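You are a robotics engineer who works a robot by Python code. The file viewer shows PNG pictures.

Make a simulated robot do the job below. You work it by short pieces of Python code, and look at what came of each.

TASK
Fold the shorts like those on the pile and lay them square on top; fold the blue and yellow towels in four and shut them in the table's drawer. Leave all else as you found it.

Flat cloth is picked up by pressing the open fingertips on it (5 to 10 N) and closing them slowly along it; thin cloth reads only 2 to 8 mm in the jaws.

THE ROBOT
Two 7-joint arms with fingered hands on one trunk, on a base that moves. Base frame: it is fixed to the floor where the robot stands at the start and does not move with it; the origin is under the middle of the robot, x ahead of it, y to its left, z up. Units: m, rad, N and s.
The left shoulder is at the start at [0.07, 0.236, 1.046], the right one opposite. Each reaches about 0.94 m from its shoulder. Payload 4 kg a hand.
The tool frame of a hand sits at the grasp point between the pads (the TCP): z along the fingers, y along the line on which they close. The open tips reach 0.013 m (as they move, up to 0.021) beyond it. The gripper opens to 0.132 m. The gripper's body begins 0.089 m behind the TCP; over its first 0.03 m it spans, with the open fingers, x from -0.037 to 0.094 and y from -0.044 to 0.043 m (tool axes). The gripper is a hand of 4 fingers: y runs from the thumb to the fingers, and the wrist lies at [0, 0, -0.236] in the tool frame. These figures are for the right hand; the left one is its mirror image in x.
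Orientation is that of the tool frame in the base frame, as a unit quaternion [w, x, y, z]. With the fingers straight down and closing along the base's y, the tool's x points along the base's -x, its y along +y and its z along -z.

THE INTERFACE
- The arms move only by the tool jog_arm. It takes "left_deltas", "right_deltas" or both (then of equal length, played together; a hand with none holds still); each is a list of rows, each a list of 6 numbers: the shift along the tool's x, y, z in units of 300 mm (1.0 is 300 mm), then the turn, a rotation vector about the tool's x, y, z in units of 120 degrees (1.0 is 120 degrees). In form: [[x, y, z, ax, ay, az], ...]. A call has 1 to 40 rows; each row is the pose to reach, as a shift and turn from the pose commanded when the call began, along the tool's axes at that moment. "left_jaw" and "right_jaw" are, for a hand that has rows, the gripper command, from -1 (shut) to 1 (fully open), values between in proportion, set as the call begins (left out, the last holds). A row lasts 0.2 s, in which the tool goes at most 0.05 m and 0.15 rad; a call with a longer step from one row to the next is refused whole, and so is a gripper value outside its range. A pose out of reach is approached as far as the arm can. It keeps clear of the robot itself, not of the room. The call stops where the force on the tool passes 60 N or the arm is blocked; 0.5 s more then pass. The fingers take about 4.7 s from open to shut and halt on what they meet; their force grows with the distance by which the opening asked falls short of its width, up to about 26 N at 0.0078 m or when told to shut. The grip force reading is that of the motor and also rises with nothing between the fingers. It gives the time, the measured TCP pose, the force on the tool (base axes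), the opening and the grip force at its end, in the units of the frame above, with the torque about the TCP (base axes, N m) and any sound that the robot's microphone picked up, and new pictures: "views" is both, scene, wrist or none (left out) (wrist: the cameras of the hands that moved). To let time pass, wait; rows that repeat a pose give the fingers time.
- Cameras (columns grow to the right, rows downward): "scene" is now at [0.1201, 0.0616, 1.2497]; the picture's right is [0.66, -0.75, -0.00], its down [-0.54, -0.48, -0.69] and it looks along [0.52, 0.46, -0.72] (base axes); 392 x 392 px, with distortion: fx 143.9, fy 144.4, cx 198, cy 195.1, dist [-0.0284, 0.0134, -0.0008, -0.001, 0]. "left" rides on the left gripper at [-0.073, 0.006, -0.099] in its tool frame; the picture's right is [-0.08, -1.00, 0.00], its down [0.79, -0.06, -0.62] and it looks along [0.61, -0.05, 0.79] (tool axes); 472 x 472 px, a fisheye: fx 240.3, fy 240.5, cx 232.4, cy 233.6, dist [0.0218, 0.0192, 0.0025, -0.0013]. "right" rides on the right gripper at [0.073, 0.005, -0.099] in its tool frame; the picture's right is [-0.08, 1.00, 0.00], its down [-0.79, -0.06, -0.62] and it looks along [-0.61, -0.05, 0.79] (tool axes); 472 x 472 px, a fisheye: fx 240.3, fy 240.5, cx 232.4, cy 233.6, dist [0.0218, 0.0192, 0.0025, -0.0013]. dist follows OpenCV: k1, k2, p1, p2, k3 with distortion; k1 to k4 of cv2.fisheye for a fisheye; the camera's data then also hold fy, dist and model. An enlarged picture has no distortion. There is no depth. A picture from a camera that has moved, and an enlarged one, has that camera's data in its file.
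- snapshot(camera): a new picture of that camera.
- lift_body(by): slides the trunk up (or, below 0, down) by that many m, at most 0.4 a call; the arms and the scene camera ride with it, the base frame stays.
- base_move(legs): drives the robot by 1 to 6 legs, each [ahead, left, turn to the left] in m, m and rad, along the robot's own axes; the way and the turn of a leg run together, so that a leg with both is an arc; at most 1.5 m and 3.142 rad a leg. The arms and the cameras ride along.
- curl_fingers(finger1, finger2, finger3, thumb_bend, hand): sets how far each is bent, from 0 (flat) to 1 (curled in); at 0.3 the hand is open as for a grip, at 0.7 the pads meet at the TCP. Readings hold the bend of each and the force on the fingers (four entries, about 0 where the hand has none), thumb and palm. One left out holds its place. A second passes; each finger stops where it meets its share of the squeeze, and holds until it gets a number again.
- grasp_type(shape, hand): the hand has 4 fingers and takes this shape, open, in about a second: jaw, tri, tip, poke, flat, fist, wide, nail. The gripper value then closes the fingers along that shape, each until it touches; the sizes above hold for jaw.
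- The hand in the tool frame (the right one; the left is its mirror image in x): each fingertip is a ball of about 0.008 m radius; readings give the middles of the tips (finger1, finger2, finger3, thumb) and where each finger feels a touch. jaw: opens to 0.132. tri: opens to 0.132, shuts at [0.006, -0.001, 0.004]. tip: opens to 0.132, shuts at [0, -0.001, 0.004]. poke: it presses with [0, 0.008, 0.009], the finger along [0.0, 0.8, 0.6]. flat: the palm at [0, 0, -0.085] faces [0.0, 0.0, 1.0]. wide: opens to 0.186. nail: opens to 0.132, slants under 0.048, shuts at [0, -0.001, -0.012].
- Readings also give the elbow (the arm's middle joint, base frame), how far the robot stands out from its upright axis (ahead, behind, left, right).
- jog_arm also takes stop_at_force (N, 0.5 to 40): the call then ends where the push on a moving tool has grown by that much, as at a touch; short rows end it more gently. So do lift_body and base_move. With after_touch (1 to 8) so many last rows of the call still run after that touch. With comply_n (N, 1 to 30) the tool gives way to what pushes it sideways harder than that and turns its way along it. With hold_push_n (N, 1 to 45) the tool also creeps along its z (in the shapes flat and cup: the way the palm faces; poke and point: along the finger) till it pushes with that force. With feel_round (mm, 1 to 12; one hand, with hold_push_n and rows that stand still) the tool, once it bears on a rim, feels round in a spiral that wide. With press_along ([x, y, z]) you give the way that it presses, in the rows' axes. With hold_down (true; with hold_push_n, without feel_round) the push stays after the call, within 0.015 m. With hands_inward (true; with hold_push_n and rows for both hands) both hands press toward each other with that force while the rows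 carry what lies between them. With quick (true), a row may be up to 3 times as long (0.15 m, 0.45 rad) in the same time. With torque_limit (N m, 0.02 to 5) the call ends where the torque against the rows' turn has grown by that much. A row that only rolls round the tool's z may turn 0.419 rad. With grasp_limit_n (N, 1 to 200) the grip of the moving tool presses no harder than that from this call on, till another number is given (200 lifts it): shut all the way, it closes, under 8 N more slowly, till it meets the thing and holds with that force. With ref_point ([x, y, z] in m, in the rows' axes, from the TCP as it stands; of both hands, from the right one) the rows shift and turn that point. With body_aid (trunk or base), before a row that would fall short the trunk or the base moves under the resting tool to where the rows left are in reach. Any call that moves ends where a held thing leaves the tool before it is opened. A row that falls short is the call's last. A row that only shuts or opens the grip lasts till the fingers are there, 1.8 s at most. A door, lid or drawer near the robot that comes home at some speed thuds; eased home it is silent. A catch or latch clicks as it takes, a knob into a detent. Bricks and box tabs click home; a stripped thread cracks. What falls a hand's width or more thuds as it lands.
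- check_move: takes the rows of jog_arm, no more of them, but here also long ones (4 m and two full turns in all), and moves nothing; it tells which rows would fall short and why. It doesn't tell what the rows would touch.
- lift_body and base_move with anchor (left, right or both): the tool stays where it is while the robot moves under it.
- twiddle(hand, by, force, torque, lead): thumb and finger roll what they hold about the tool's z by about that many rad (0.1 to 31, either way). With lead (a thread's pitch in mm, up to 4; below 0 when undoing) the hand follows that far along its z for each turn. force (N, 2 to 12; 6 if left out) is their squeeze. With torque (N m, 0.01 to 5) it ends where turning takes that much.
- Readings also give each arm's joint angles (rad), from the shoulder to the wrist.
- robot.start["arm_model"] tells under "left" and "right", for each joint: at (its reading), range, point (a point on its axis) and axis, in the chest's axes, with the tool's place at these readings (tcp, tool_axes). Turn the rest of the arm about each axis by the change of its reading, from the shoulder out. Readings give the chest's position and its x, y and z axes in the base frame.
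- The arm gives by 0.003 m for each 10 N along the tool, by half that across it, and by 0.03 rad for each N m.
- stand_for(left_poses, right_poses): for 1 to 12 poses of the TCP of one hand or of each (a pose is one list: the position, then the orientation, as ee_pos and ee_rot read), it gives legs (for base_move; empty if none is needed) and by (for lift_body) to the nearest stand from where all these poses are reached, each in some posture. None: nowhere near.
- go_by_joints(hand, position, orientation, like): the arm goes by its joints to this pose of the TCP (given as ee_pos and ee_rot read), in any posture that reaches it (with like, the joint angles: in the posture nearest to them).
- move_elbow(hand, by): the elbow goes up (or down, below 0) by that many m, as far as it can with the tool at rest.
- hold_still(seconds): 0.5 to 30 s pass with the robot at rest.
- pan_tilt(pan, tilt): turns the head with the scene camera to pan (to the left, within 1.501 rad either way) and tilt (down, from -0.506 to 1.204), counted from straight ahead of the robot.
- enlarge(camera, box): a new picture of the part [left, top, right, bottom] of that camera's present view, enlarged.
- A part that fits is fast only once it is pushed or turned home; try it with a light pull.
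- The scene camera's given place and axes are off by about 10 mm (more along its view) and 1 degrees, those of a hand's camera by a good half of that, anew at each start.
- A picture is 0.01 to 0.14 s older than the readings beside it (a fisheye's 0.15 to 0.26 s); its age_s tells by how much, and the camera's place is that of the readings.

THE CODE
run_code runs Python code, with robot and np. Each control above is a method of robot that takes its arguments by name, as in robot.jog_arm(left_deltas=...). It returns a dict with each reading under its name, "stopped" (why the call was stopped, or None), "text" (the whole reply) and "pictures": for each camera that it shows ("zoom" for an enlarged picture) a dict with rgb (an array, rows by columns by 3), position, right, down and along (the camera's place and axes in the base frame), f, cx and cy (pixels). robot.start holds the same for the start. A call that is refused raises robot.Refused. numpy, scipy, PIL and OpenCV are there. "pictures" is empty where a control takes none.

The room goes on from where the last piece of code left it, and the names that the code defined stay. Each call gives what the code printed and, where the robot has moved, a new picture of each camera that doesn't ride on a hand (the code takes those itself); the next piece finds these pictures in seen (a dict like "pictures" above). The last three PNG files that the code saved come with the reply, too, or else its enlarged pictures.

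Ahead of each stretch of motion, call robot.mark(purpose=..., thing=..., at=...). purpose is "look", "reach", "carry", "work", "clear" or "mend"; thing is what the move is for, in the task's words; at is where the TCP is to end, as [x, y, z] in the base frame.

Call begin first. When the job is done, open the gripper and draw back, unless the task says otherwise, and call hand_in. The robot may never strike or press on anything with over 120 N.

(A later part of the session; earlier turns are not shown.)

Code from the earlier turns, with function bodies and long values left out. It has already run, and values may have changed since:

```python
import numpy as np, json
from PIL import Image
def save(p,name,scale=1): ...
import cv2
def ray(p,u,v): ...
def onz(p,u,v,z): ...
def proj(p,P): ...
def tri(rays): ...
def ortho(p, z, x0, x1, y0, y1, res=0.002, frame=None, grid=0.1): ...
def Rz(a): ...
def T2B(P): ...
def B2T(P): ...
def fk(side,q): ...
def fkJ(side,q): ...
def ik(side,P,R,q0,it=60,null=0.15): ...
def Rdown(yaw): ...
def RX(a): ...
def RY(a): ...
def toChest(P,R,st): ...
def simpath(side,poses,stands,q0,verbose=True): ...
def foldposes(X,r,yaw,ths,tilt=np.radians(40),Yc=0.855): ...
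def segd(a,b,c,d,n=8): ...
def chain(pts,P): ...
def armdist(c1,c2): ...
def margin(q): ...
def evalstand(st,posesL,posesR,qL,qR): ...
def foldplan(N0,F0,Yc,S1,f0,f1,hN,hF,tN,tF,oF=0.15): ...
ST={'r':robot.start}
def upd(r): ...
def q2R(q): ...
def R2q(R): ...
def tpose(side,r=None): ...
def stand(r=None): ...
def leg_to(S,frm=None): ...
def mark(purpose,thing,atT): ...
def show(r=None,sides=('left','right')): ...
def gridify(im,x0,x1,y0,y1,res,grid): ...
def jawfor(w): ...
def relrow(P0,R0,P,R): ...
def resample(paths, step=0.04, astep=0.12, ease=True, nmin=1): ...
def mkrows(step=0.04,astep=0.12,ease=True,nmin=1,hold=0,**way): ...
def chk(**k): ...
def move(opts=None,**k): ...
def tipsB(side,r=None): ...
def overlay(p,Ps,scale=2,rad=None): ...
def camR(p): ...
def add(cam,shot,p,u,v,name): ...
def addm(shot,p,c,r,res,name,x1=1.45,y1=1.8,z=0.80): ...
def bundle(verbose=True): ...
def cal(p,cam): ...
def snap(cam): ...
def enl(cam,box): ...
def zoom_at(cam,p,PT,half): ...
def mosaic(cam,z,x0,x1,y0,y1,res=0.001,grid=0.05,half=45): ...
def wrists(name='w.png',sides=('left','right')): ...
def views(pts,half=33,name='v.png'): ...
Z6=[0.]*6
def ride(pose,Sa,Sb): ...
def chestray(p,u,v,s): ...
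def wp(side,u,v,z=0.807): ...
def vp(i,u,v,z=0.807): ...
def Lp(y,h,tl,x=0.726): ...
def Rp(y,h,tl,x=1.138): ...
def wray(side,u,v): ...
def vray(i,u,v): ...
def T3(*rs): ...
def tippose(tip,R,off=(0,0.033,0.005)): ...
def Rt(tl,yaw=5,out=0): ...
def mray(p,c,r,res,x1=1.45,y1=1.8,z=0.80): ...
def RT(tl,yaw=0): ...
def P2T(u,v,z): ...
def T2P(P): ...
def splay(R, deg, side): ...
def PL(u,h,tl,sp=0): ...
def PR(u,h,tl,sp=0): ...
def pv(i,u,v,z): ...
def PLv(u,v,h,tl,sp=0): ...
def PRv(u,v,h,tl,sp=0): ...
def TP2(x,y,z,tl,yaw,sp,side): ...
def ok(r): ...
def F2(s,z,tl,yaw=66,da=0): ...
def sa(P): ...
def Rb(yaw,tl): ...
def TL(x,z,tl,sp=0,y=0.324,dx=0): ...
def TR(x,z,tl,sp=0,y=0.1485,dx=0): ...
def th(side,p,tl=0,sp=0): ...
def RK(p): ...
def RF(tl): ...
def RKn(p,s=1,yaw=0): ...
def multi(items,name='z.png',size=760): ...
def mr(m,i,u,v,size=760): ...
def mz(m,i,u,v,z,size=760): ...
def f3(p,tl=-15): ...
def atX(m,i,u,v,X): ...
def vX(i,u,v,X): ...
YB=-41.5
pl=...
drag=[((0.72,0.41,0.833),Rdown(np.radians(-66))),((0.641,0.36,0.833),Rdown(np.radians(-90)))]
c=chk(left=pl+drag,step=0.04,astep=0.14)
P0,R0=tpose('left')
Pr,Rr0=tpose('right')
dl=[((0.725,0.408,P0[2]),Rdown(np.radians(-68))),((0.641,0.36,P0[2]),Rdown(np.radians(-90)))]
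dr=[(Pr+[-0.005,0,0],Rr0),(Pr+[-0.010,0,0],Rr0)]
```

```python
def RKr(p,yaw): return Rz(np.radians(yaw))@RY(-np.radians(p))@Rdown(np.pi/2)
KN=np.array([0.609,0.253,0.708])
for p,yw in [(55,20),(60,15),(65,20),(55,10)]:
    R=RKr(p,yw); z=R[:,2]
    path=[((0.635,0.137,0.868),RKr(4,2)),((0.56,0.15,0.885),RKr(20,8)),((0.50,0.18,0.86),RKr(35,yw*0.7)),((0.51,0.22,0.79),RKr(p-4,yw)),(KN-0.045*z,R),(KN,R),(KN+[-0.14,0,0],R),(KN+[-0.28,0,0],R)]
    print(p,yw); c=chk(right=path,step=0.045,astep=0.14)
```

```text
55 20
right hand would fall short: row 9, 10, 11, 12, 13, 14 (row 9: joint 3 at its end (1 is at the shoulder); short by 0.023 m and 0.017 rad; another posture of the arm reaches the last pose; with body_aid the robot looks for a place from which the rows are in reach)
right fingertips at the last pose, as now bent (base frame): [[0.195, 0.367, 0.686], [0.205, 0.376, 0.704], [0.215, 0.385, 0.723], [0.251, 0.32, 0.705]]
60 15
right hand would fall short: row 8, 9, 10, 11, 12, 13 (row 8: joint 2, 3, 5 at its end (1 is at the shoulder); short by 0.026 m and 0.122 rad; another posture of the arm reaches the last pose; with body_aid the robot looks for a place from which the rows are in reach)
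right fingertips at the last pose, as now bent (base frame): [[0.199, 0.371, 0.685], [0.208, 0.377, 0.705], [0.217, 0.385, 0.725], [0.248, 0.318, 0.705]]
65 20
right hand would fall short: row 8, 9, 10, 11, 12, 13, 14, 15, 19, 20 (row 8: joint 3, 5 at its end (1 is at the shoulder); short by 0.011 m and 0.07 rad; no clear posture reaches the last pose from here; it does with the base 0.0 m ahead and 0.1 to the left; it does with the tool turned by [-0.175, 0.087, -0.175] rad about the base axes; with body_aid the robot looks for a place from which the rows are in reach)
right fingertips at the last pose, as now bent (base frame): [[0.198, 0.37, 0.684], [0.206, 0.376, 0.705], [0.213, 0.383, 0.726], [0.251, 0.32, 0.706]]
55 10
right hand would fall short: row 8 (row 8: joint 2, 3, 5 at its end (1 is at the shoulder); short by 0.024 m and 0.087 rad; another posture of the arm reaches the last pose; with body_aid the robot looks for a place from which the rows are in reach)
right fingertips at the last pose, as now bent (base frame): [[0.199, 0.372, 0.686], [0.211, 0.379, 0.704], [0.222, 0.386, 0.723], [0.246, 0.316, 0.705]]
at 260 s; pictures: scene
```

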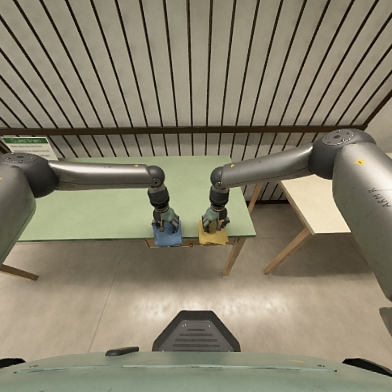

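```python
S=stand(); qR=np.array(ST['r']['right_joint angles'])
def fromChest(Pc,Rc,st): M=Rz(st[2]); return M@Pc+[st[0],st[1],st[3]],M@Rc
def trace(side,qa,qb,st,n=10):
    for t in np.linspace(0,1,n+1):
        p,Rc,pts,J=fkJ(side,qa+(qb-qa)*t); P,R=fromChest(p,Rc,st)
        print('%.1f'%t,P.round(3),'z',R[:,2].round(2),'y',R[:,1].round(2),'elbow',fromChest(pts[3],Rc,st)[0].round(2),'wrist',(P-0.236*R[:,2]).round(2))
R=RKr(55,18); z=R[:,2]
o1=simpath('right',[((0.635,0.137,0.868),RKr(4,2)),((0.545,0.15,0.88),RKr(22,8))],[S]*2,qR)
o2=simpath('right',[(KN-0.06*z,R),(KN,R),(KN+[-0.14,0,0],R),(KN+[-0.28,0,0],R)],[S]*4,np.array([0.3,0.45,-1.25,1.7,0.5,-0.65,1.0]))
trace('right',o1[-1][0],o2[0][0],S)
```

```text
r [ 0.53 -0.09 -0.39] [ 1.66  0.36 -1.96  1.66 -1.18 -0.01  1.23] err 0.000 0.00 elbow [ 0.4  -0.33  0.02]
r [ 0.44 -0.08 -0.38] [ 1.68  0.41 -2.01  2.22 -1.19 -0.53  1.58] err 0.000 0.00 elbow [ 0.4  -0.35  0.02]
r [ 0.45  0.01 -0.52] [ 0.16  0.45 -1.33  1.83  0.76 -0.72 -1.21] err 0.000 0.00 elbow [ 0.13 -0.36 -0.32]
r [ 0.5   0.03 -0.55] [ 0.17  0.34 -1.21  1.62  0.58 -0.64 -1.14] err 0.000 0.00 elbow [ 0.14 -0.33 -0.33]
r [ 0.36  0.02 -0.55] [-0.18  0.36 -1.21  1.81  0.83 -0.48 -1.47] err 0.000 0.00 elbow [ 0.02 -0.33 -0.33]
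r [ 0.22  0.02 -0.55] [-0.48  0.38 -1.27  1.86  0.97 -0.2  -1.6 ] err 0.000 0.00 elbow [-0.08 -0.34 -0.3 ]
0.0 [0.545 0.15  0.88 ] z [ 0.37  0.05 -0.93] y [-0.14  0.99 -0.  ] elbow [ 0.49 -0.12  1.28] wrist [0.46 0.14 1.1 ]
0.1 [0.512 0.226 0.856] z [ 0.28  0.26 -0.92] y [-0.31  0.93  0.17] elbow [ 0.49 -0.12  1.24] wrist [0.45 0.16 1.07]
0.2 [0.488 0.296 0.849] z [ 0.21  0.45 -0.87] y [-0.43  0.84  0.33] elbow [ 0.48 -0.12  1.19] wrist [0.44 0.19 1.05]
0.3 [0.477 0.352 0.856] z [ 0.2   0.61 -0.77] y [-0.51  0.73  0.45] elbow [ 0.47 -0.12  1.14] wrist [0.43 0.21 1.04]
0.4 [0.48  0.393 0.867] z [ 0.23  0.72 -0.66] y [-0.57  0.65  0.5 ] elbow [ 0.45 -0.12  1.1 ] wrist [0.43 0.22 1.02]
0.5 [0.497 0.415 0.876] z [ 0.31  0.77 -0.55] y [-0.6   0.61  0.51] elbow [ 0.42 -0.12  1.06] wrist [0.42 0.23 1.01]
0.6 [0.522 0.417 0.875] z [ 0.42  0.77 -0.48] y [-0.61  0.63  0.48] elbow [ 0.39 -0.12  1.02] wrist [0.42 0.24 0.99]
0.7 [0.548 0.398 0.861] z [ 0.55  0.71 -0.44] y [-0.58  0.7   0.41] elbow [ 0.35 -0.12  0.99] wrist [0.42 0.23 0.97]
0.8 [0.569 0.36  0.833] z [ 0.66  0.6  -0.45] y [-0.51  0.8   0.31] elbow [ 0.31 -0.12  0.97] wrist [0.41 0.22 0.94]
0.9 [0.576 0.306 0.792] z [ 0.75  0.44 -0.5 ] y [-0.41  0.89  0.17] elbow [ 0.27 -0.12  0.95] wrist [0.4  0.2  0.91]
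1.0 [0.562 0.238 0.742] z [ 0.78  0.25 -0.57] y [-0.31  0.95  0.  ] elbow [ 0.22 -0.12  0.94] wrist [0.38 0.18 0.88]
at 260 s; pictures: none, as the robot has not moved
```

```python
import io,contextlib
def qchk(**k):
    r=robot.check_move(**mkrows(**k)); return r['text'].split('\n')[0][:230]
for p,yw,ymid in [(55,0,0.18),(50,0,0.18),(45,0,0.18),(50,8,0.15),(55,5,0.14),(55,-8,0.18),(50,-8,0.18),(60,0,0.14)]:
    R=RKr(p,yw); z=R[:,2]
    path=[((0.635,0.137,0.868),RKr(4,0)),((0.56,0.14,0.885),RKr(15,yw*0.3)),((0.50,ymid,0.84),RKr(28,yw*0.6)),((0.52,0.22,0.77),RKr(p-10,yw)),(KN-0.045*z,R),(KN,R),(KN+[-0.14,0,0],R),(KN+[-0.28,0,0],R)]
    print(p,yw,ymid,qchk(right=path,step=0.045,astep=0.14))
```

```text
55 0 0.18 every row is in reach
50 0 0.18 every row is in reach
45 0 0.18 every row is in reach
50 8 0.15 every row is in reach
55 5 0.14 every row is in reach
55 -8 0.18 right hand would fall short: row 8, 9, 12, 13, 14, 15, 16, 17, 18 (row 8: joint 2, 5 at its end (1 is at the shoulder); short by 0.018 m and 0.07 rad; the last pose is in reach with the trunk moved by 0.05 m; with body_aid the rob
50 -8 0.18 every row is in reach
60 0 0.14 right hand would fall short: row 8, 9, 17, 18 (row 8: joint 2, 3, 5 at its end (1 is at the shoulder); short by 0.024 m and 0.087 rad; the last pose is in reach with the trunk moved by 0.05 m; with body_aid the robot looks for a p
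at 260 s; pictures: scene
```

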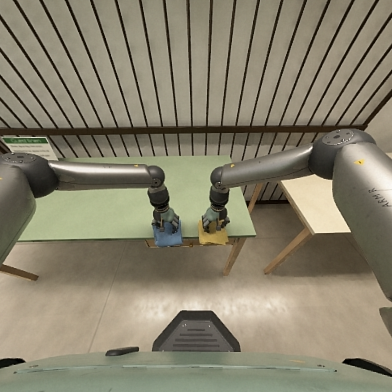

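```python
RKN=RKr(52,3); zK=RKN[:,2]
path=[((0.642,0.135,0.848),RKr(0,1.6)),((0.625,0.137,0.875),RKr(5,1)),((0.56,0.14,0.887),RKr(15,1)),((0.505,0.16,0.85),RKr(27,2))]
mark('reach','drawer',KN)
r=move(right=path,step=0.035,astep=0.12); show()
if r.get('stopped'): print(r['text'][-400:])
else:
    r=upd(robot.grasp_type(shape='tip',hand='right')); print(r['right_fingertips'],r['right_opening'])
wrists(); views([(0.62,0.25,0.76)],half=45)
```

```text
t 262.3 stand 0.107 0.244 -2.1 cz 1.263
  left [0.6411 0.3592 0.8319] y [ 0.01 -1.   -0.  ] z [-0.  0. -1.] F [0.7 0.4 4. ] open 0.0441 grip 0.1 ff [0.0, 0.0, 0.1, 0.0, 0.0, 0.1] q [ 1.57  0.45 -1.95  1.6  -1.19 -0.01  1.19]
  right [0.5038 0.1595 0.8494] y [-0.04  1.    0.  ] z [ 0.45  0.02 -0.89] F [-0.6  0.1  0.1] open 0.0553 grip 0.1 ff [0.0, 0.1, 0.1, 0.0, 0.0, 0.0] q [ 1.72  0.12 -2.24  2.28 -1.18 -0.71  2.06]
[[0.0232, 0.0989, -0.0093], [0.0002, 0.0734, 0.0058], [-0.0227, 0.0992, -0.0093], [-0.0003, -0.0725, 0.0055]] 0.1302
at 263 s; pictures: scene, w.png, v.png
```

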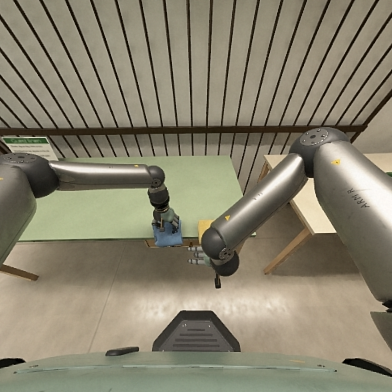

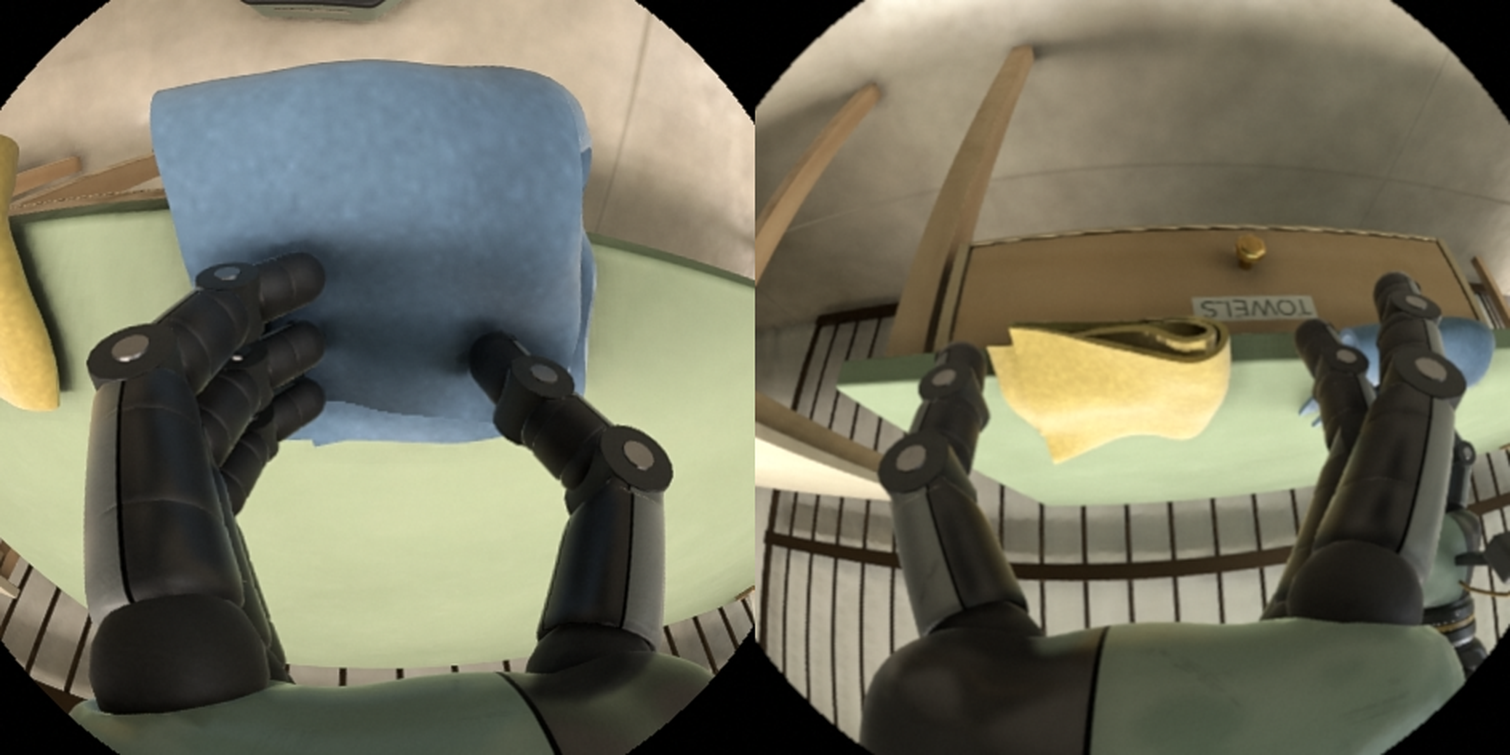

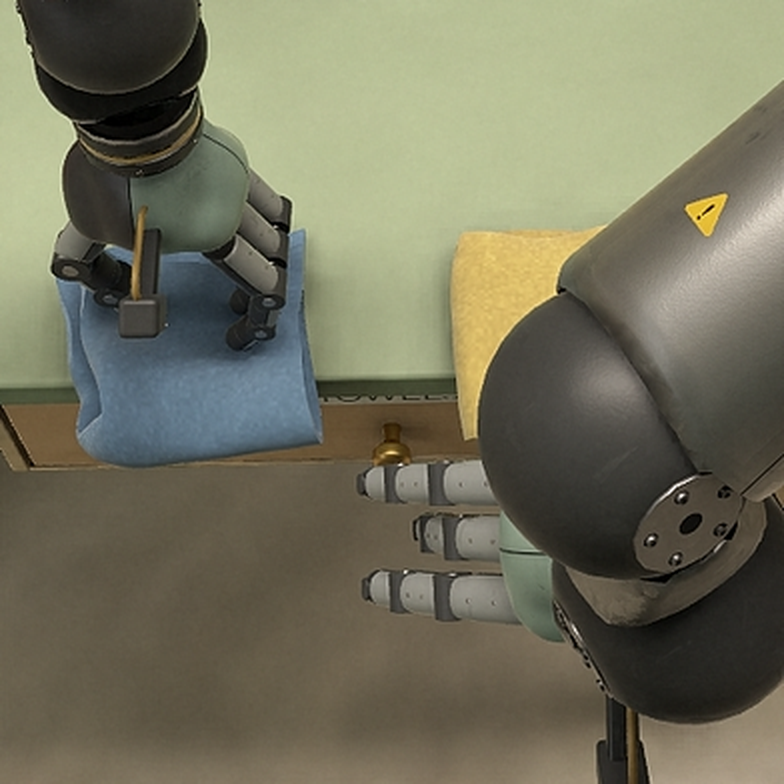

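```python
RKN=RKr(55,1.5)
path=[((0.497,0.20,0.78),RKr(39,2)),((0.525,0.242,0.722),RKr(51,2)),((0.566,0.253,0.710),RKN)]
t=qchk(right=path+[(KN,RKN),(KN+[-0.14,0,0],RKN),(KN+[-0.28,0,0],RKN)],step=0.022,astep=0.07); print(t)
if 'every row' in t:
    r=move(right=path,step=0.02,astep=0.06,opts=dict(right_jaw=jawfor(0.045))); show(sides=('right',)); print(r['right_fingertips'])
    wrists(sides=('right',)); multi([('scene',(0.60,0.25,0.74),25),('right',(0.61,0.253,0.708),60)])
```

```text
every row is in reach
t 266.3 stand 0.107 0.244 -2.1 cz 1.264
  right [0.5659 0.253  0.7092] y [-0.03  1.    0.  ] z [ 0.82  0.02 -0.58] F [-1.3  0.3  0.1] open 0.045 grip 0.0 ff [0.1, 0.0, 0.0, 0.0, 0.0, 0.0] q [ 1.18 -0.31 -2.5   1.5  -1.29 -1.23  2.21]
[[0.0237, 0.1007, -0.0115], [-0.0006, 0.0301, 0.0054], [-0.0238, 0.1022, -0.0124], [0.0001, -0.0338, 0.0036]]
at 266 s; pictures: scene, w.png, z.png
```

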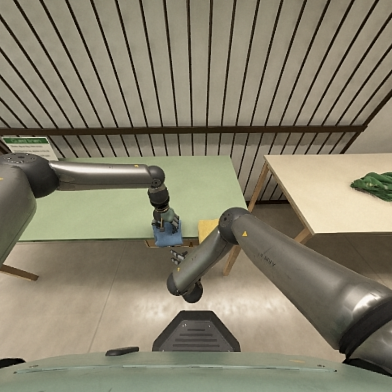

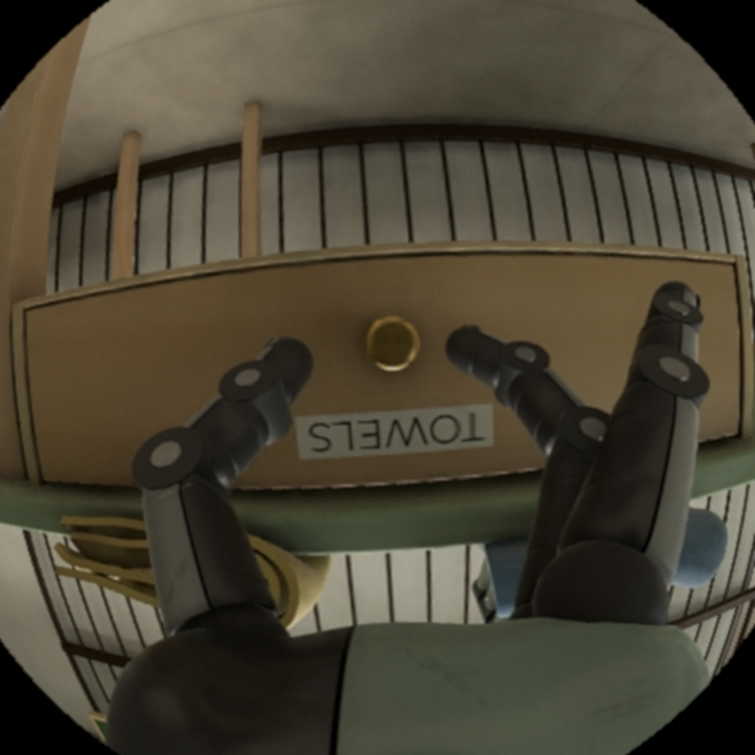

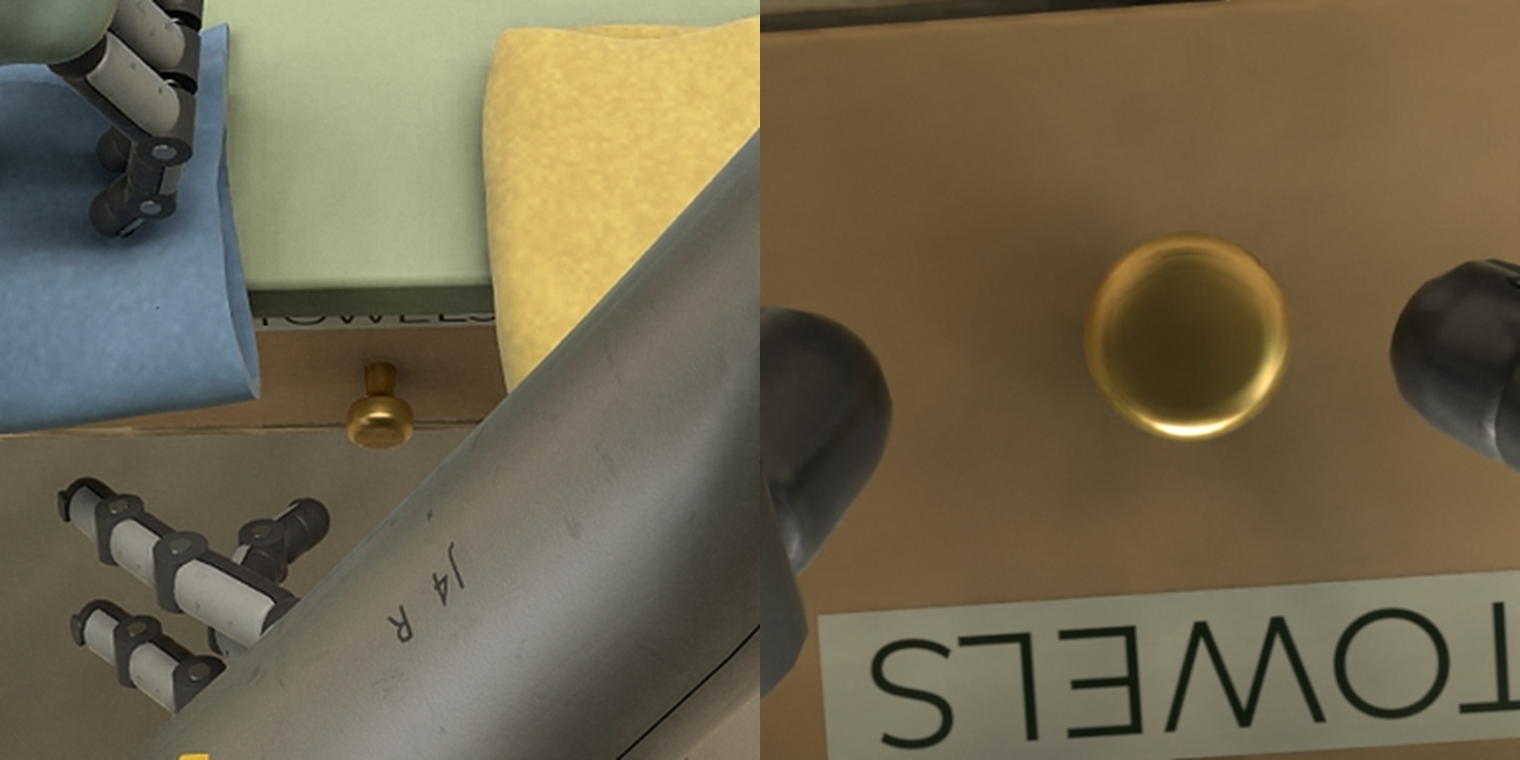

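```python
m=ST['m']
print('front',T3(mr(m,0,380,430),mr(m,1,1187,335)))
print('mid',T3(mr(m,0,380,421),mr(m,1,1187,335)))
print('root',T3(mr(m,0,380,372),mr(m,1,1180,335)))
print('wrist only',atX(m,1,1187,335,0.598),atX(m,1,1085,335,0.598),atX(m,1,1290,335,0.598))
print('finger in scene',mz(m,0,303,522,B2T(tipsB('right'))[1][2]),B2T(tipsB('right')).round(4))
print(B2T(ST['r']['right_elbow']))
```

```text
front (array([0.6014, 0.2558, 0.702 ]), [0.0026, 0.0026])
mid (array([0.6048, 0.2559, 0.7019]), [0.0026, 0.0026])
root (array([0.6237, 0.2559, 0.7014]), [0.0025, 0.0025])
wrist only [0.598 0.258 0.702] [0.598 0.247 0.701] [0.598 0.27  0.703]
finger in scene [0.567 0.28  0.707] [[0.5402 0.3531 0.6965]
 [0.5698 0.2832 0.7066]
 [0.5667 0.3552 0.7359]
 [0.5697 0.2193 0.707 ]]
[0.46187888 0.11607205 1.113     ]
at 266 s; pictures: none, as the robot has not moved
```

```python
KN=np.array([0.609,0.258,0.7046])
mark('reach','drawer',KN)
r=move(right=[((0.59,0.2575,0.705),RKN),(KN,RKN)],step=0.01,opts=dict(stop_at_force=6,right_jaw=jawfor(0.036))); show(sides=('right',))
r=upd(robot.jog_arm(right_deltas=[Z6]*3,right_jaw=-1,grasp_limit_n=200)); show(sides=('right',)); print(r['right_fingertips'])
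wrists(sides=('right',)); multi([('scene',(0.60,0.25,0.74),25),('right',(0.61,0.253,0.708),70)])
```

```text
t 268.5 stand 0.107 0.244 -2.1 cz 1.264
  right [0.6092 0.2579 0.7046] y [-0.03  1.   -0.  ] z [ 0.82  0.02 -0.57] F [-1.4  0.3 -0.2] open 0.0361 grip 0.0 ff [0.0, 0.1, 0.0, 0.1, 0.0, 0.1] q [ 1.22 -0.24 -2.48  1.44 -0.97 -1.2   1.86]
t 270.6 stand 0.107 0.244 -2.1 cz 1.264
  right [0.6104 0.2573 0.7048] y [-0.02  1.   -0.  ] z [ 0.82  0.02 -0.57] F [ 1.4  0.1 -0.4] open 0.0158 grip 25.6 ff [0.0, 23.3, 2.8, 0.0, 53.9, 0.1] q [ 1.22 -0.24 -2.49  1.44 -0.96 -1.2   1.86]
[[0.0224, 0.086, 0.0005], [-0.0003, 0.0129, 0.0042], [-0.0228, 0.0917, -0.0032], [-0.0001, -0.0139, 0.0005]]
at 271 s; pictures: scene, w.png, z.png
```

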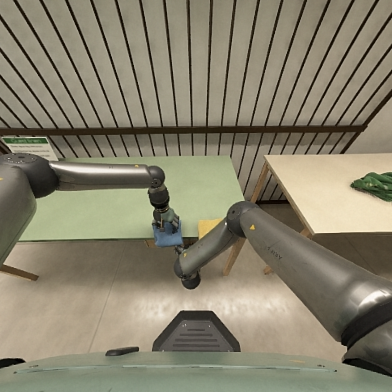

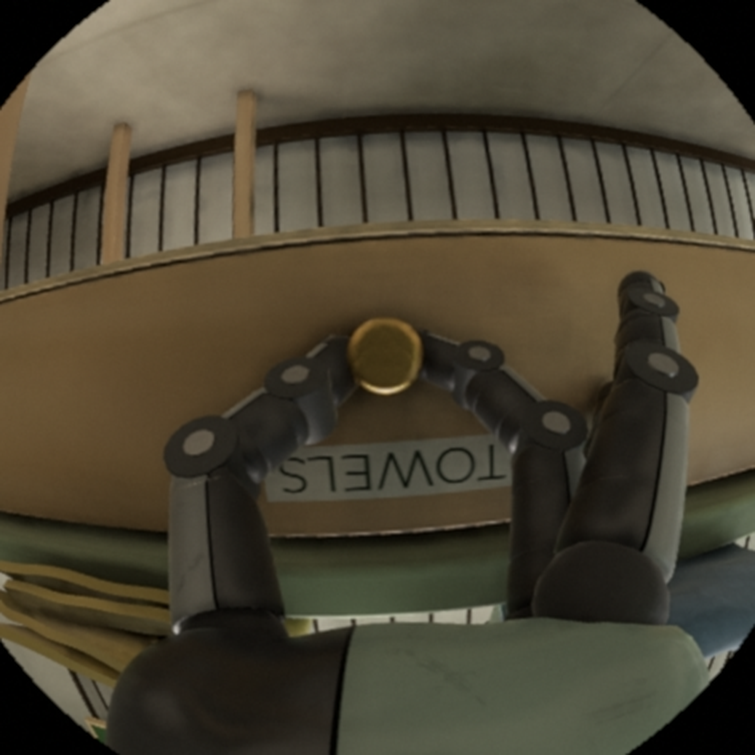

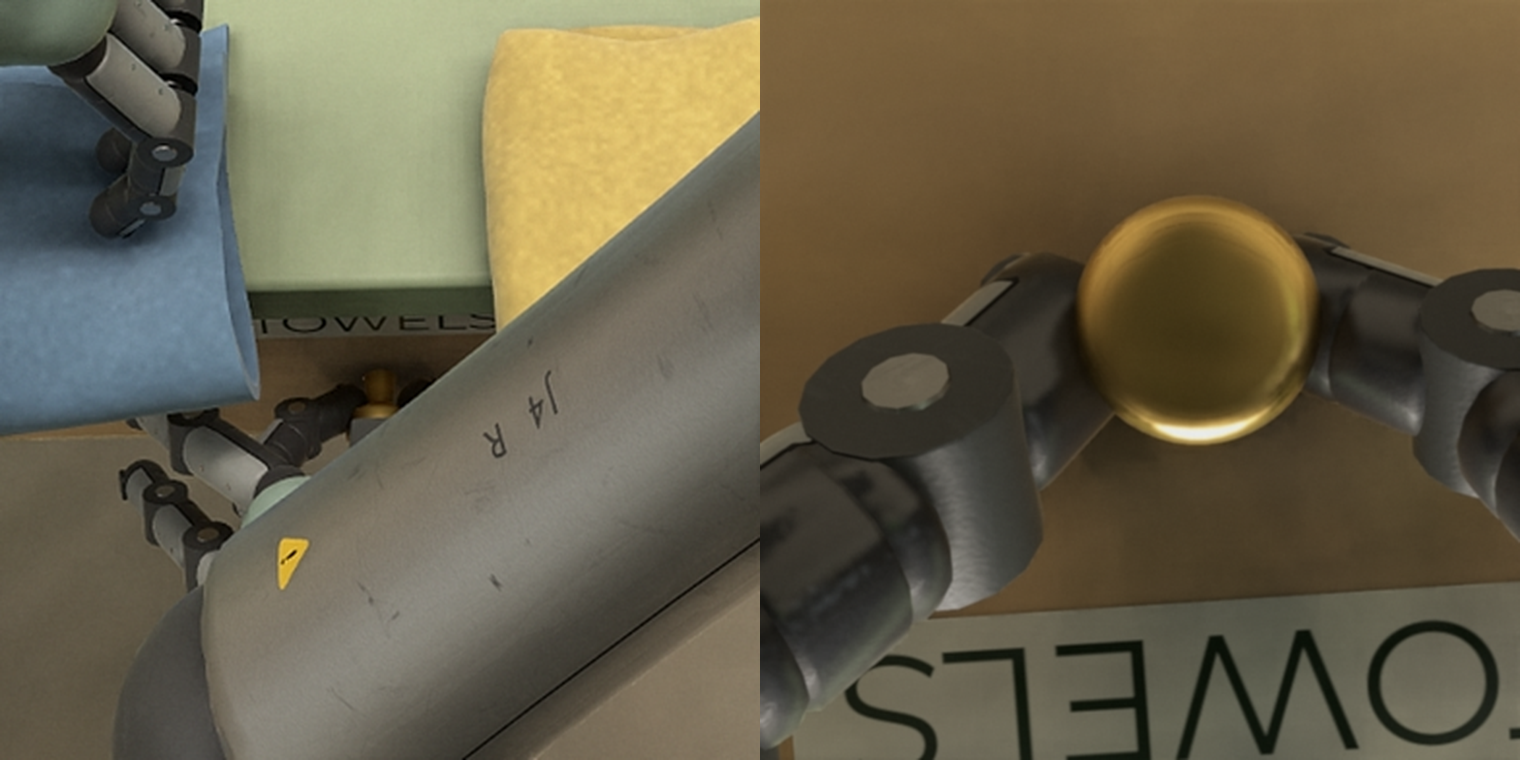

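```python
P0,R0=tpose('right'); path=[(P0+[-0.17,0,0],R0)]
t=qchk(right=path+[(P0+[-0.28,0,0],R0)],step=0.016); print(t)
mark('work','drawer',path[-1][0])
r=move(right=path,step=0.016,opts=dict(comply_n=6)); show(); print(r.get('sound'), [l for l in r['text'].split('\n') if 'sound' in l or 'hear' in l])
wrists(); views([(0.55,0.25,0.72)],half=62)
```

```text
every row is in reach
t 273.6 stand 0.107 0.244 -2.1 cz 1.264
  left [0.6413 0.3594 0.8317] y [ 0.01 -1.   -0.  ] z [-0.  0. -1.] F [ 0.9 -0.7  4.1] open 0.0445 grip 0.1 ff [0.0, 0.0, 0.0, 0.0, 0.1, 0.0] q [ 1.57  0.45 -1.95  1.6  -1.19 -0.01  1.19]
  right [0.44   0.2564 0.7037] y [-0.03  1.   -0.  ] z [ 0.82  0.02 -0.57] F [ 1.4  1.2 -4.5] open 0.0141 grip 25.8 ff [0.1, 23.0, 3.5, 0.0, 50.4, 0.1] q [ 0.69  0.05 -2.03  1.64 -1.26 -1.88  1.67]
None []
at 274 s; pictures: scene, w.png, v.png
```

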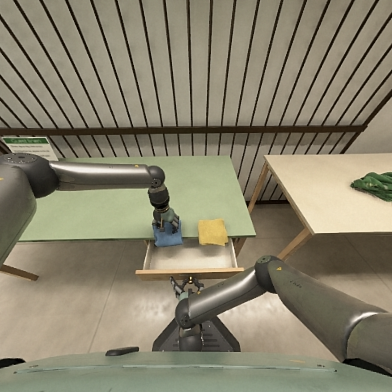

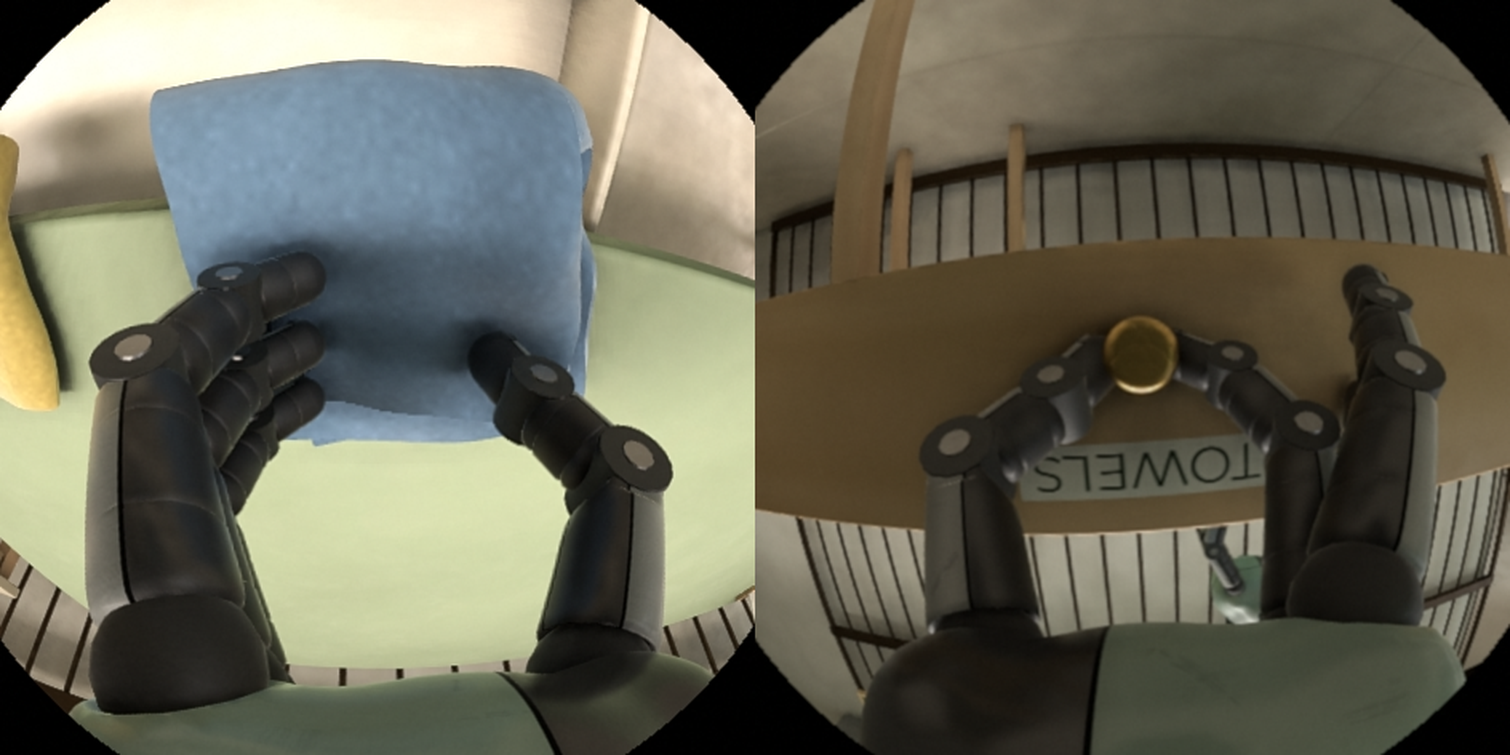

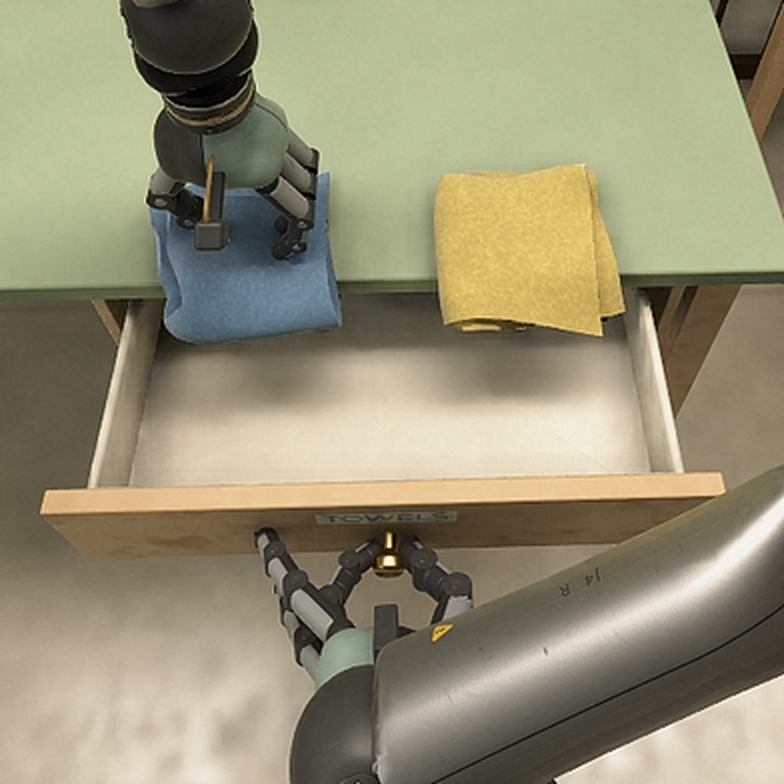

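```python
def line3(rs1,rs2):
    # two rays of one camera span a plane; intersect the other camera's ray with it
    o,d1=rs1[0]; _,d2=rs1[1]; n=np.cross(d1,d2); o2,d=rs2; return B2T(o2+d*((o-o2)@n)/(d@n)).round(4)
# lines along X: intersect in the Y-z plane
def yz(*rs):
    A=[];b=[]
    for o,d in rs:
        o=B2T(o);d=B2T(d); n=np.array([d[2],-d[1]]); n/=np.linalg.norm(n); A.append(n); b.append(n@o[1:])
    return np.linalg.lstsq(np.array(A),np.array(b),rcond=None)[0].round(4)
print('left floor line',yz(vray(0,131,484),wray('left',571,5)),yz(vray(0,157,345),wray('left',561,70)))
print('left wall top inner',yz(vray(0,96,486),wray('left',640,8)),'outer',yz(vray(0,88,486),wray('left',650,10)))
for z in (0.665,0.672,0.68): print(z,vp(0,131,484,z),vp(0,651,470,z),vp(0,624,320,z))
print('front top',vX(0,41,512,0.452),vX(0,725,491,0.452),vp(0,45,490,0.77),vp(0,722,473,0.77))
```

```text
left floor line [0.4771 0.6273] [0.4784 0.6256]
left wall top inner [0.4742 0.7226] outer [0.4799 0.7234]
0.665 [0.503 0.466 0.665] [0.501 0.04  0.665] [0.632 0.04  0.665]
0.672 [0.501 0.464 0.672] [0.499 0.042 0.672] [0.628 0.041 0.672]
0.68 [0.498 0.461 0.68 ] [0.497 0.044 0.68 ] [0.624 0.043 0.68 ]
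front top [0.452 0.49  0.775] [0.452 0.017 0.773] [0.467 0.493 0.77 ] [0.465 0.015 0.77 ]
at 274 s; pictures: none, as the robot has not moved
```

```python
P0,R0=tpose('right'); path=[(P0+[-0.092,0,0],R0)]
t=qchk(right=path,step=0.012); print(t)
if 'every row' in t:
    mark('work','drawer',path[-1][0])
    r=move(right=path,step=0.012,opts=dict(comply_n=6,stop_at_force=14)); show(); print(B2T(r['right_elbow']))
    views([(0.50,0.25,0.72)],half=70)
```

```text
every row is in reach
STOPPED: stopped in row 10 (right hand): the force on the tool changed by as much as was asked; the commanded pose now lies on the row's line, as far along as the tool got
t 278.0 stand 0.107 0.244 -2.1 cz 1.264
  left [0.64   0.3589 0.8329] y [ 0.01 -1.   -0.  ] z [-0.  0. -1.] F [1.1 0.  2.8] open 0.0448 grip 0.0 ff [0.0, 0.0, 0.1, 0.0, 0.0, 0.0] q [ 1.57  0.45 -1.95  1.6  -1.19 -0.01  1.19]
  right [0.3578 0.2566 0.703 ] y [-0.03  1.   -0.01] z [ 0.83  0.02 -0.56] F [ 0.7  1.4 -0.5] open 0.0137 grip 25.3 ff [0.0, 26.1, 4.9, 0.0, 52.1, 0.1] q [ 0.63  0.03 -2.21  1.72 -0.88 -2.    1.44]
[0.35730731 0.01210361 0.9701    ]
at 278 s; pictures: scene, v.png
```

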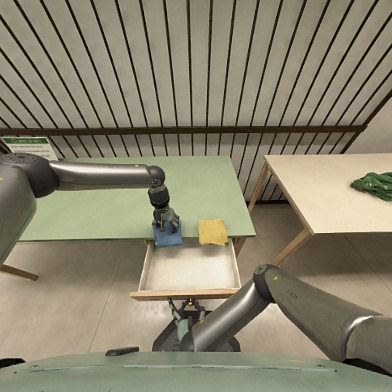

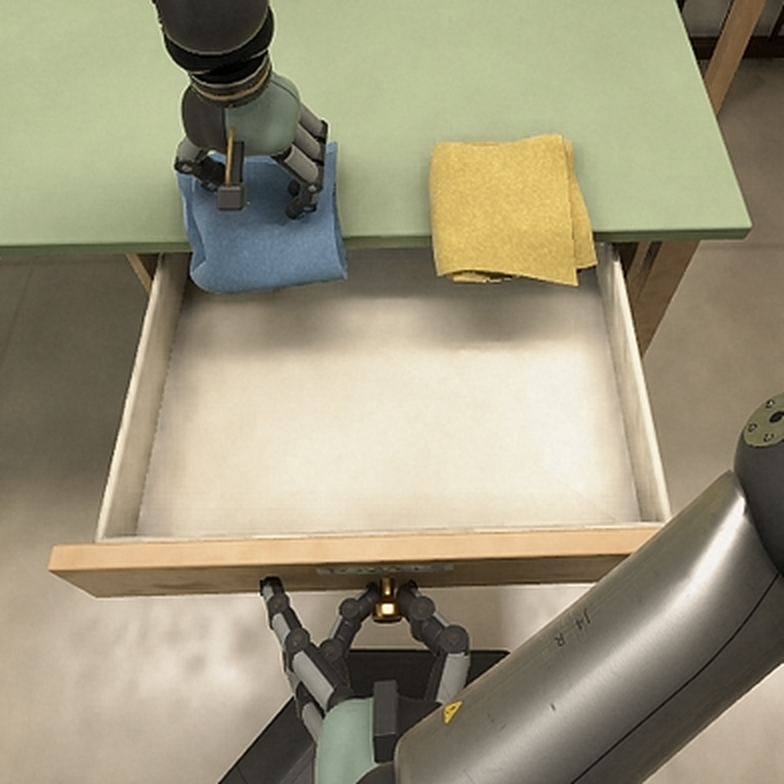

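```python
P0,R0=tpose('right'); PL,RL=tpose('left')
def GR(p,yw=0): return RT(p,yw)
def plan(pg,yw,pl_=33):
    Rr=[(P0+[-0.012,0,0.03],RKr(50,1.5)),((0.35,0.22,0.83),Rz(np.radians(5))@RY(-np.radians(35))@Rdown(np.radians(105))),((0.43,0.16,0.87),Rz(np.radians(yw*.7))@RY(-np.radians(38))@Rdown(np.radians(150))),
        ((0.52,0.135,0.825),GR(pg-3,yw)),((0.586,0.14,0.812),GR(pg,yw)),((0.53,0.145,0.85),GR(pg-10,yw)),((0.545,0.15,0.78),GR(pl_+5,yw)),((0.515,0.15,0.697),GR(pl_,yw)),((0.49,0.15,0.80),GR(pl_-5,yw))]
    Ll=[(PL+[0,0,0.02],RL),((0.60,0.375,0.885),RY(-np.radians(10))@Rdown(np.radians(250))),((0.53,0.38,0.88),Rz(np.radians(-yw*.7))@RY(-np.radians(32))@Rdown(np.radians(205))),
        ((0.52,0.365,0.825),GR(pg-3,-yw)),((0.586,0.36,0.812),GR(pg,-yw)),((0.53,0.36,0.85),GR(pg-10,-yw)),((0.545,0.355,0.78),GR(pl_+5,-yw)),((0.515,0.355,0.697),GR(pl_,-yw)),((0.49,0.355,0.80),GR(pl_-5,-yw))]
    return Ll,Rr
for pg,yw in [(55,0),(55,8),(60,8),(50,8),(55,15),(48,5)]:
    Ll,Rr=plan(pg,yw)
    try:
        r=robot.check_move(**mkrows(left=Ll,right=Rr,step=0.045,astep=0.14)); print(pg,yw,[l[:200] for l in r['text'].split('\n') if 'fingertips' not in l])
    except Exception as e: print(pg,yw,e)
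```

```text
55 0 ['left hand would fall short: row 14, 15, 16, 17, 18 (row 14: joint 3, 5 at its end (1 is at the shoulder); short by 0.01 m and 0.105 rad; another posture of the arm reaches the last pose; with body_aid', "right hand would fall short: row 7, 8, 9, 10, 11, 12 (row 7: the arm would meet the robot's body; short by 0.016 m and 0.105 rad; another posture of the arm reaches the last pose; with body_aid the ro"]
55 8 ['left hand would fall short: row 14, 15, 16, 17, 18 (row 14: joint 3, 5 at its end (1 is at the shoulder); short by 0.004 m and 0.035 rad; another posture of the arm reaches the last pose; with body_ai', "right hand would fall short: row 7, 8, 9, 10, 11, 12 (row 7: the arm would meet the robot's body; short by 0.013 m and 0.105 rad; another posture of the arm reaches the last pose; with body_aid the ro"]
60 8 ['left hand would fall short: row 14, 15, 16, 17, 18, 19, 20 (row 14: joint 3, 5 at its end (1 is at the shoulder); short by 0.003 m and 0.035 rad; another posture of the arm reaches the last pose; with', "right hand would fall short: row 7, 8, 9, 10, 11, 12 (row 7: the arm would meet the robot's body; short by 0.01 m and 0.07 rad; another posture of the arm reaches the last pose; with body_aid the robo"]
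50 8 ['left hand would fall short: row 15, 16, 17 (row 15: joint 3, 5 at its end (1 is at the shoulder); short by 0.006 m and 0.052 rad; another posture of the arm reaches the last pose; with body_aid the ro', "right hand would fall short: row 7, 8, 9, 10, 11, 12 (row 7: the arm would meet the robot's body; short by 0.012 m and 0.087 rad; another posture of the arm reaches the last pose; with body_aid the ro"]
55 15 ['left hand would fall short: row 18, 19, 20, 21, 22, 23, 24, 25, 26, 27 (row 18: joint 3, 5 at its end (1 is at the shoulder); short by 0.028 m and 0.017 rad; another posture of the arm reaches the las', "right hand would fall short: row 7, 8, 9, 10, 11, 12, 13, 18, 19, 20, 21, 22, 23, 24, 25, 26 (row 7: the arm would meet the robot's body; short by 0.007 m and 0.052 rad; another posture of the arm rea"]
48 5 ['left hand would fall short: row 15, 16 (row 15: joint 3, 5 at its end (1 is at the shoulder); short by 0.005 m and 0.035 rad; another posture of the arm reaches the last pose; with body_aid the robot ', "right hand would fall short: row 7, 8, 9, 10, 11, 12 (row 7: the arm would meet the robot's body; short by 0.013 m and 0.087 rad; another posture of the arm reaches the last pose; with body_aid the ro"]
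at 278 s; pictures: scene
```

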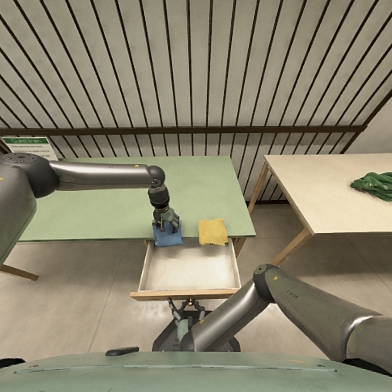

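```python
for dx,dz in [(0.08,0),(0.12,0),(0.16,0),(0.10,0.05)]:
  for pg,yw in [(55,0),(55,8),(60,5)]:
    Ll,Rr=plan(pg,yw)
    sh=np.array([dx,0,-dz])
    Rr=[(P0+[0.0,0,0.04],RKr(48,1.5)),(np.array((0.385,0.21,0.835-dz)),Rr[1][1])]+[(np.array(p)+sh,R) for p,R in Rr[2:]]
    Ll=[Ll[0],(np.array((0.64,0.375,0.885-dz)),Ll[1][1])]+[(np.array(p)+sh,R) for p,R in Ll[2:]]
    try:
        r=robot.check_move(**mkrows(left=Ll,right=Rr,step=0.045,astep=0.14)); print(dx,dz,pg,yw,[l[:150] for l in r['text'].split('\n') if 'fingertips' not in l])
    except Exception as e: print(pg,yw,e)
```

```text
0.08 0 55 0 ['every row is in reach']
0.08 0 55 8 ['every row is in reach']
0.08 0 60 5 ['left hand would fall short: row 17, 18, 19 (row 17: joint 3 at its end (1 is at the shoulder); short by 0.003 m and 0.017 rad; another posture of the ', 'right hand would fall short: row 18 (row 18: joint 3 at its end (1 is at the shoulder); short by 0.034 m and 0.017 rad; another posture of the arm rea']
0.12 0 55 0 ['every row is in reach']
0.12 0 55 8 ['every row is in reach']
0.12 0 60 5 ['every row is in reach']
0.16 0 55 0 ['every row is in reach']
0.16 0 55 8 ['every row is in reach']
0.16 0 60 5 ['every row is in reach']
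0.1 0.05 55 0 ['every row is in reach']
0.1 0.05 55 8 ['every row is in reach']
0.1 0.05 60 5 ['left hand would fall short: row 16 (row 16: joint 3 at its end (1 is at the shoulder); short by 0.009 m and 0.105 rad; another posture of the arm reac', 'right hand would fall short: row 16, 17, 18 (row 16: joint 3 at its end (1 is at the shoulder); short by 0.003 m and 0.017 rad; another posture of the']
at 278 s; pictures: scene
```

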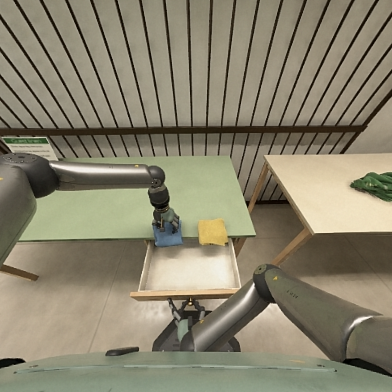

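```python
ps=robot.start['pictures']; print(list(ps))
ims=[]
for k in ps:
    p=ps[k]; im=p['rgb'].copy()
    try:
        pc=cal(p,k)
        for a in np.linspace(0,2*np.pi,40):
            P=T2B(np.array([-0.015+0.3*np.cos(a),0.245+0.3*np.sin(a),0.0]))
            if (P-np.array(p['position']))@np.array(p['along'])>0.05:
                uv=proj(pc,P); cv2.circle(im,(int(uv[0]),int(uv[1])),2,(255,0,0),-1)
    except Exception as e: print(k,e)
    ims.append(np.array(Image.fromarray(im).resize((620,620),Image.LANCZOS)))
Image.fromarray(np.hstack(ims)).save('s.png')
```

```text
['scene', 'right', 'left']
at 278 s; pictures: s.png
```

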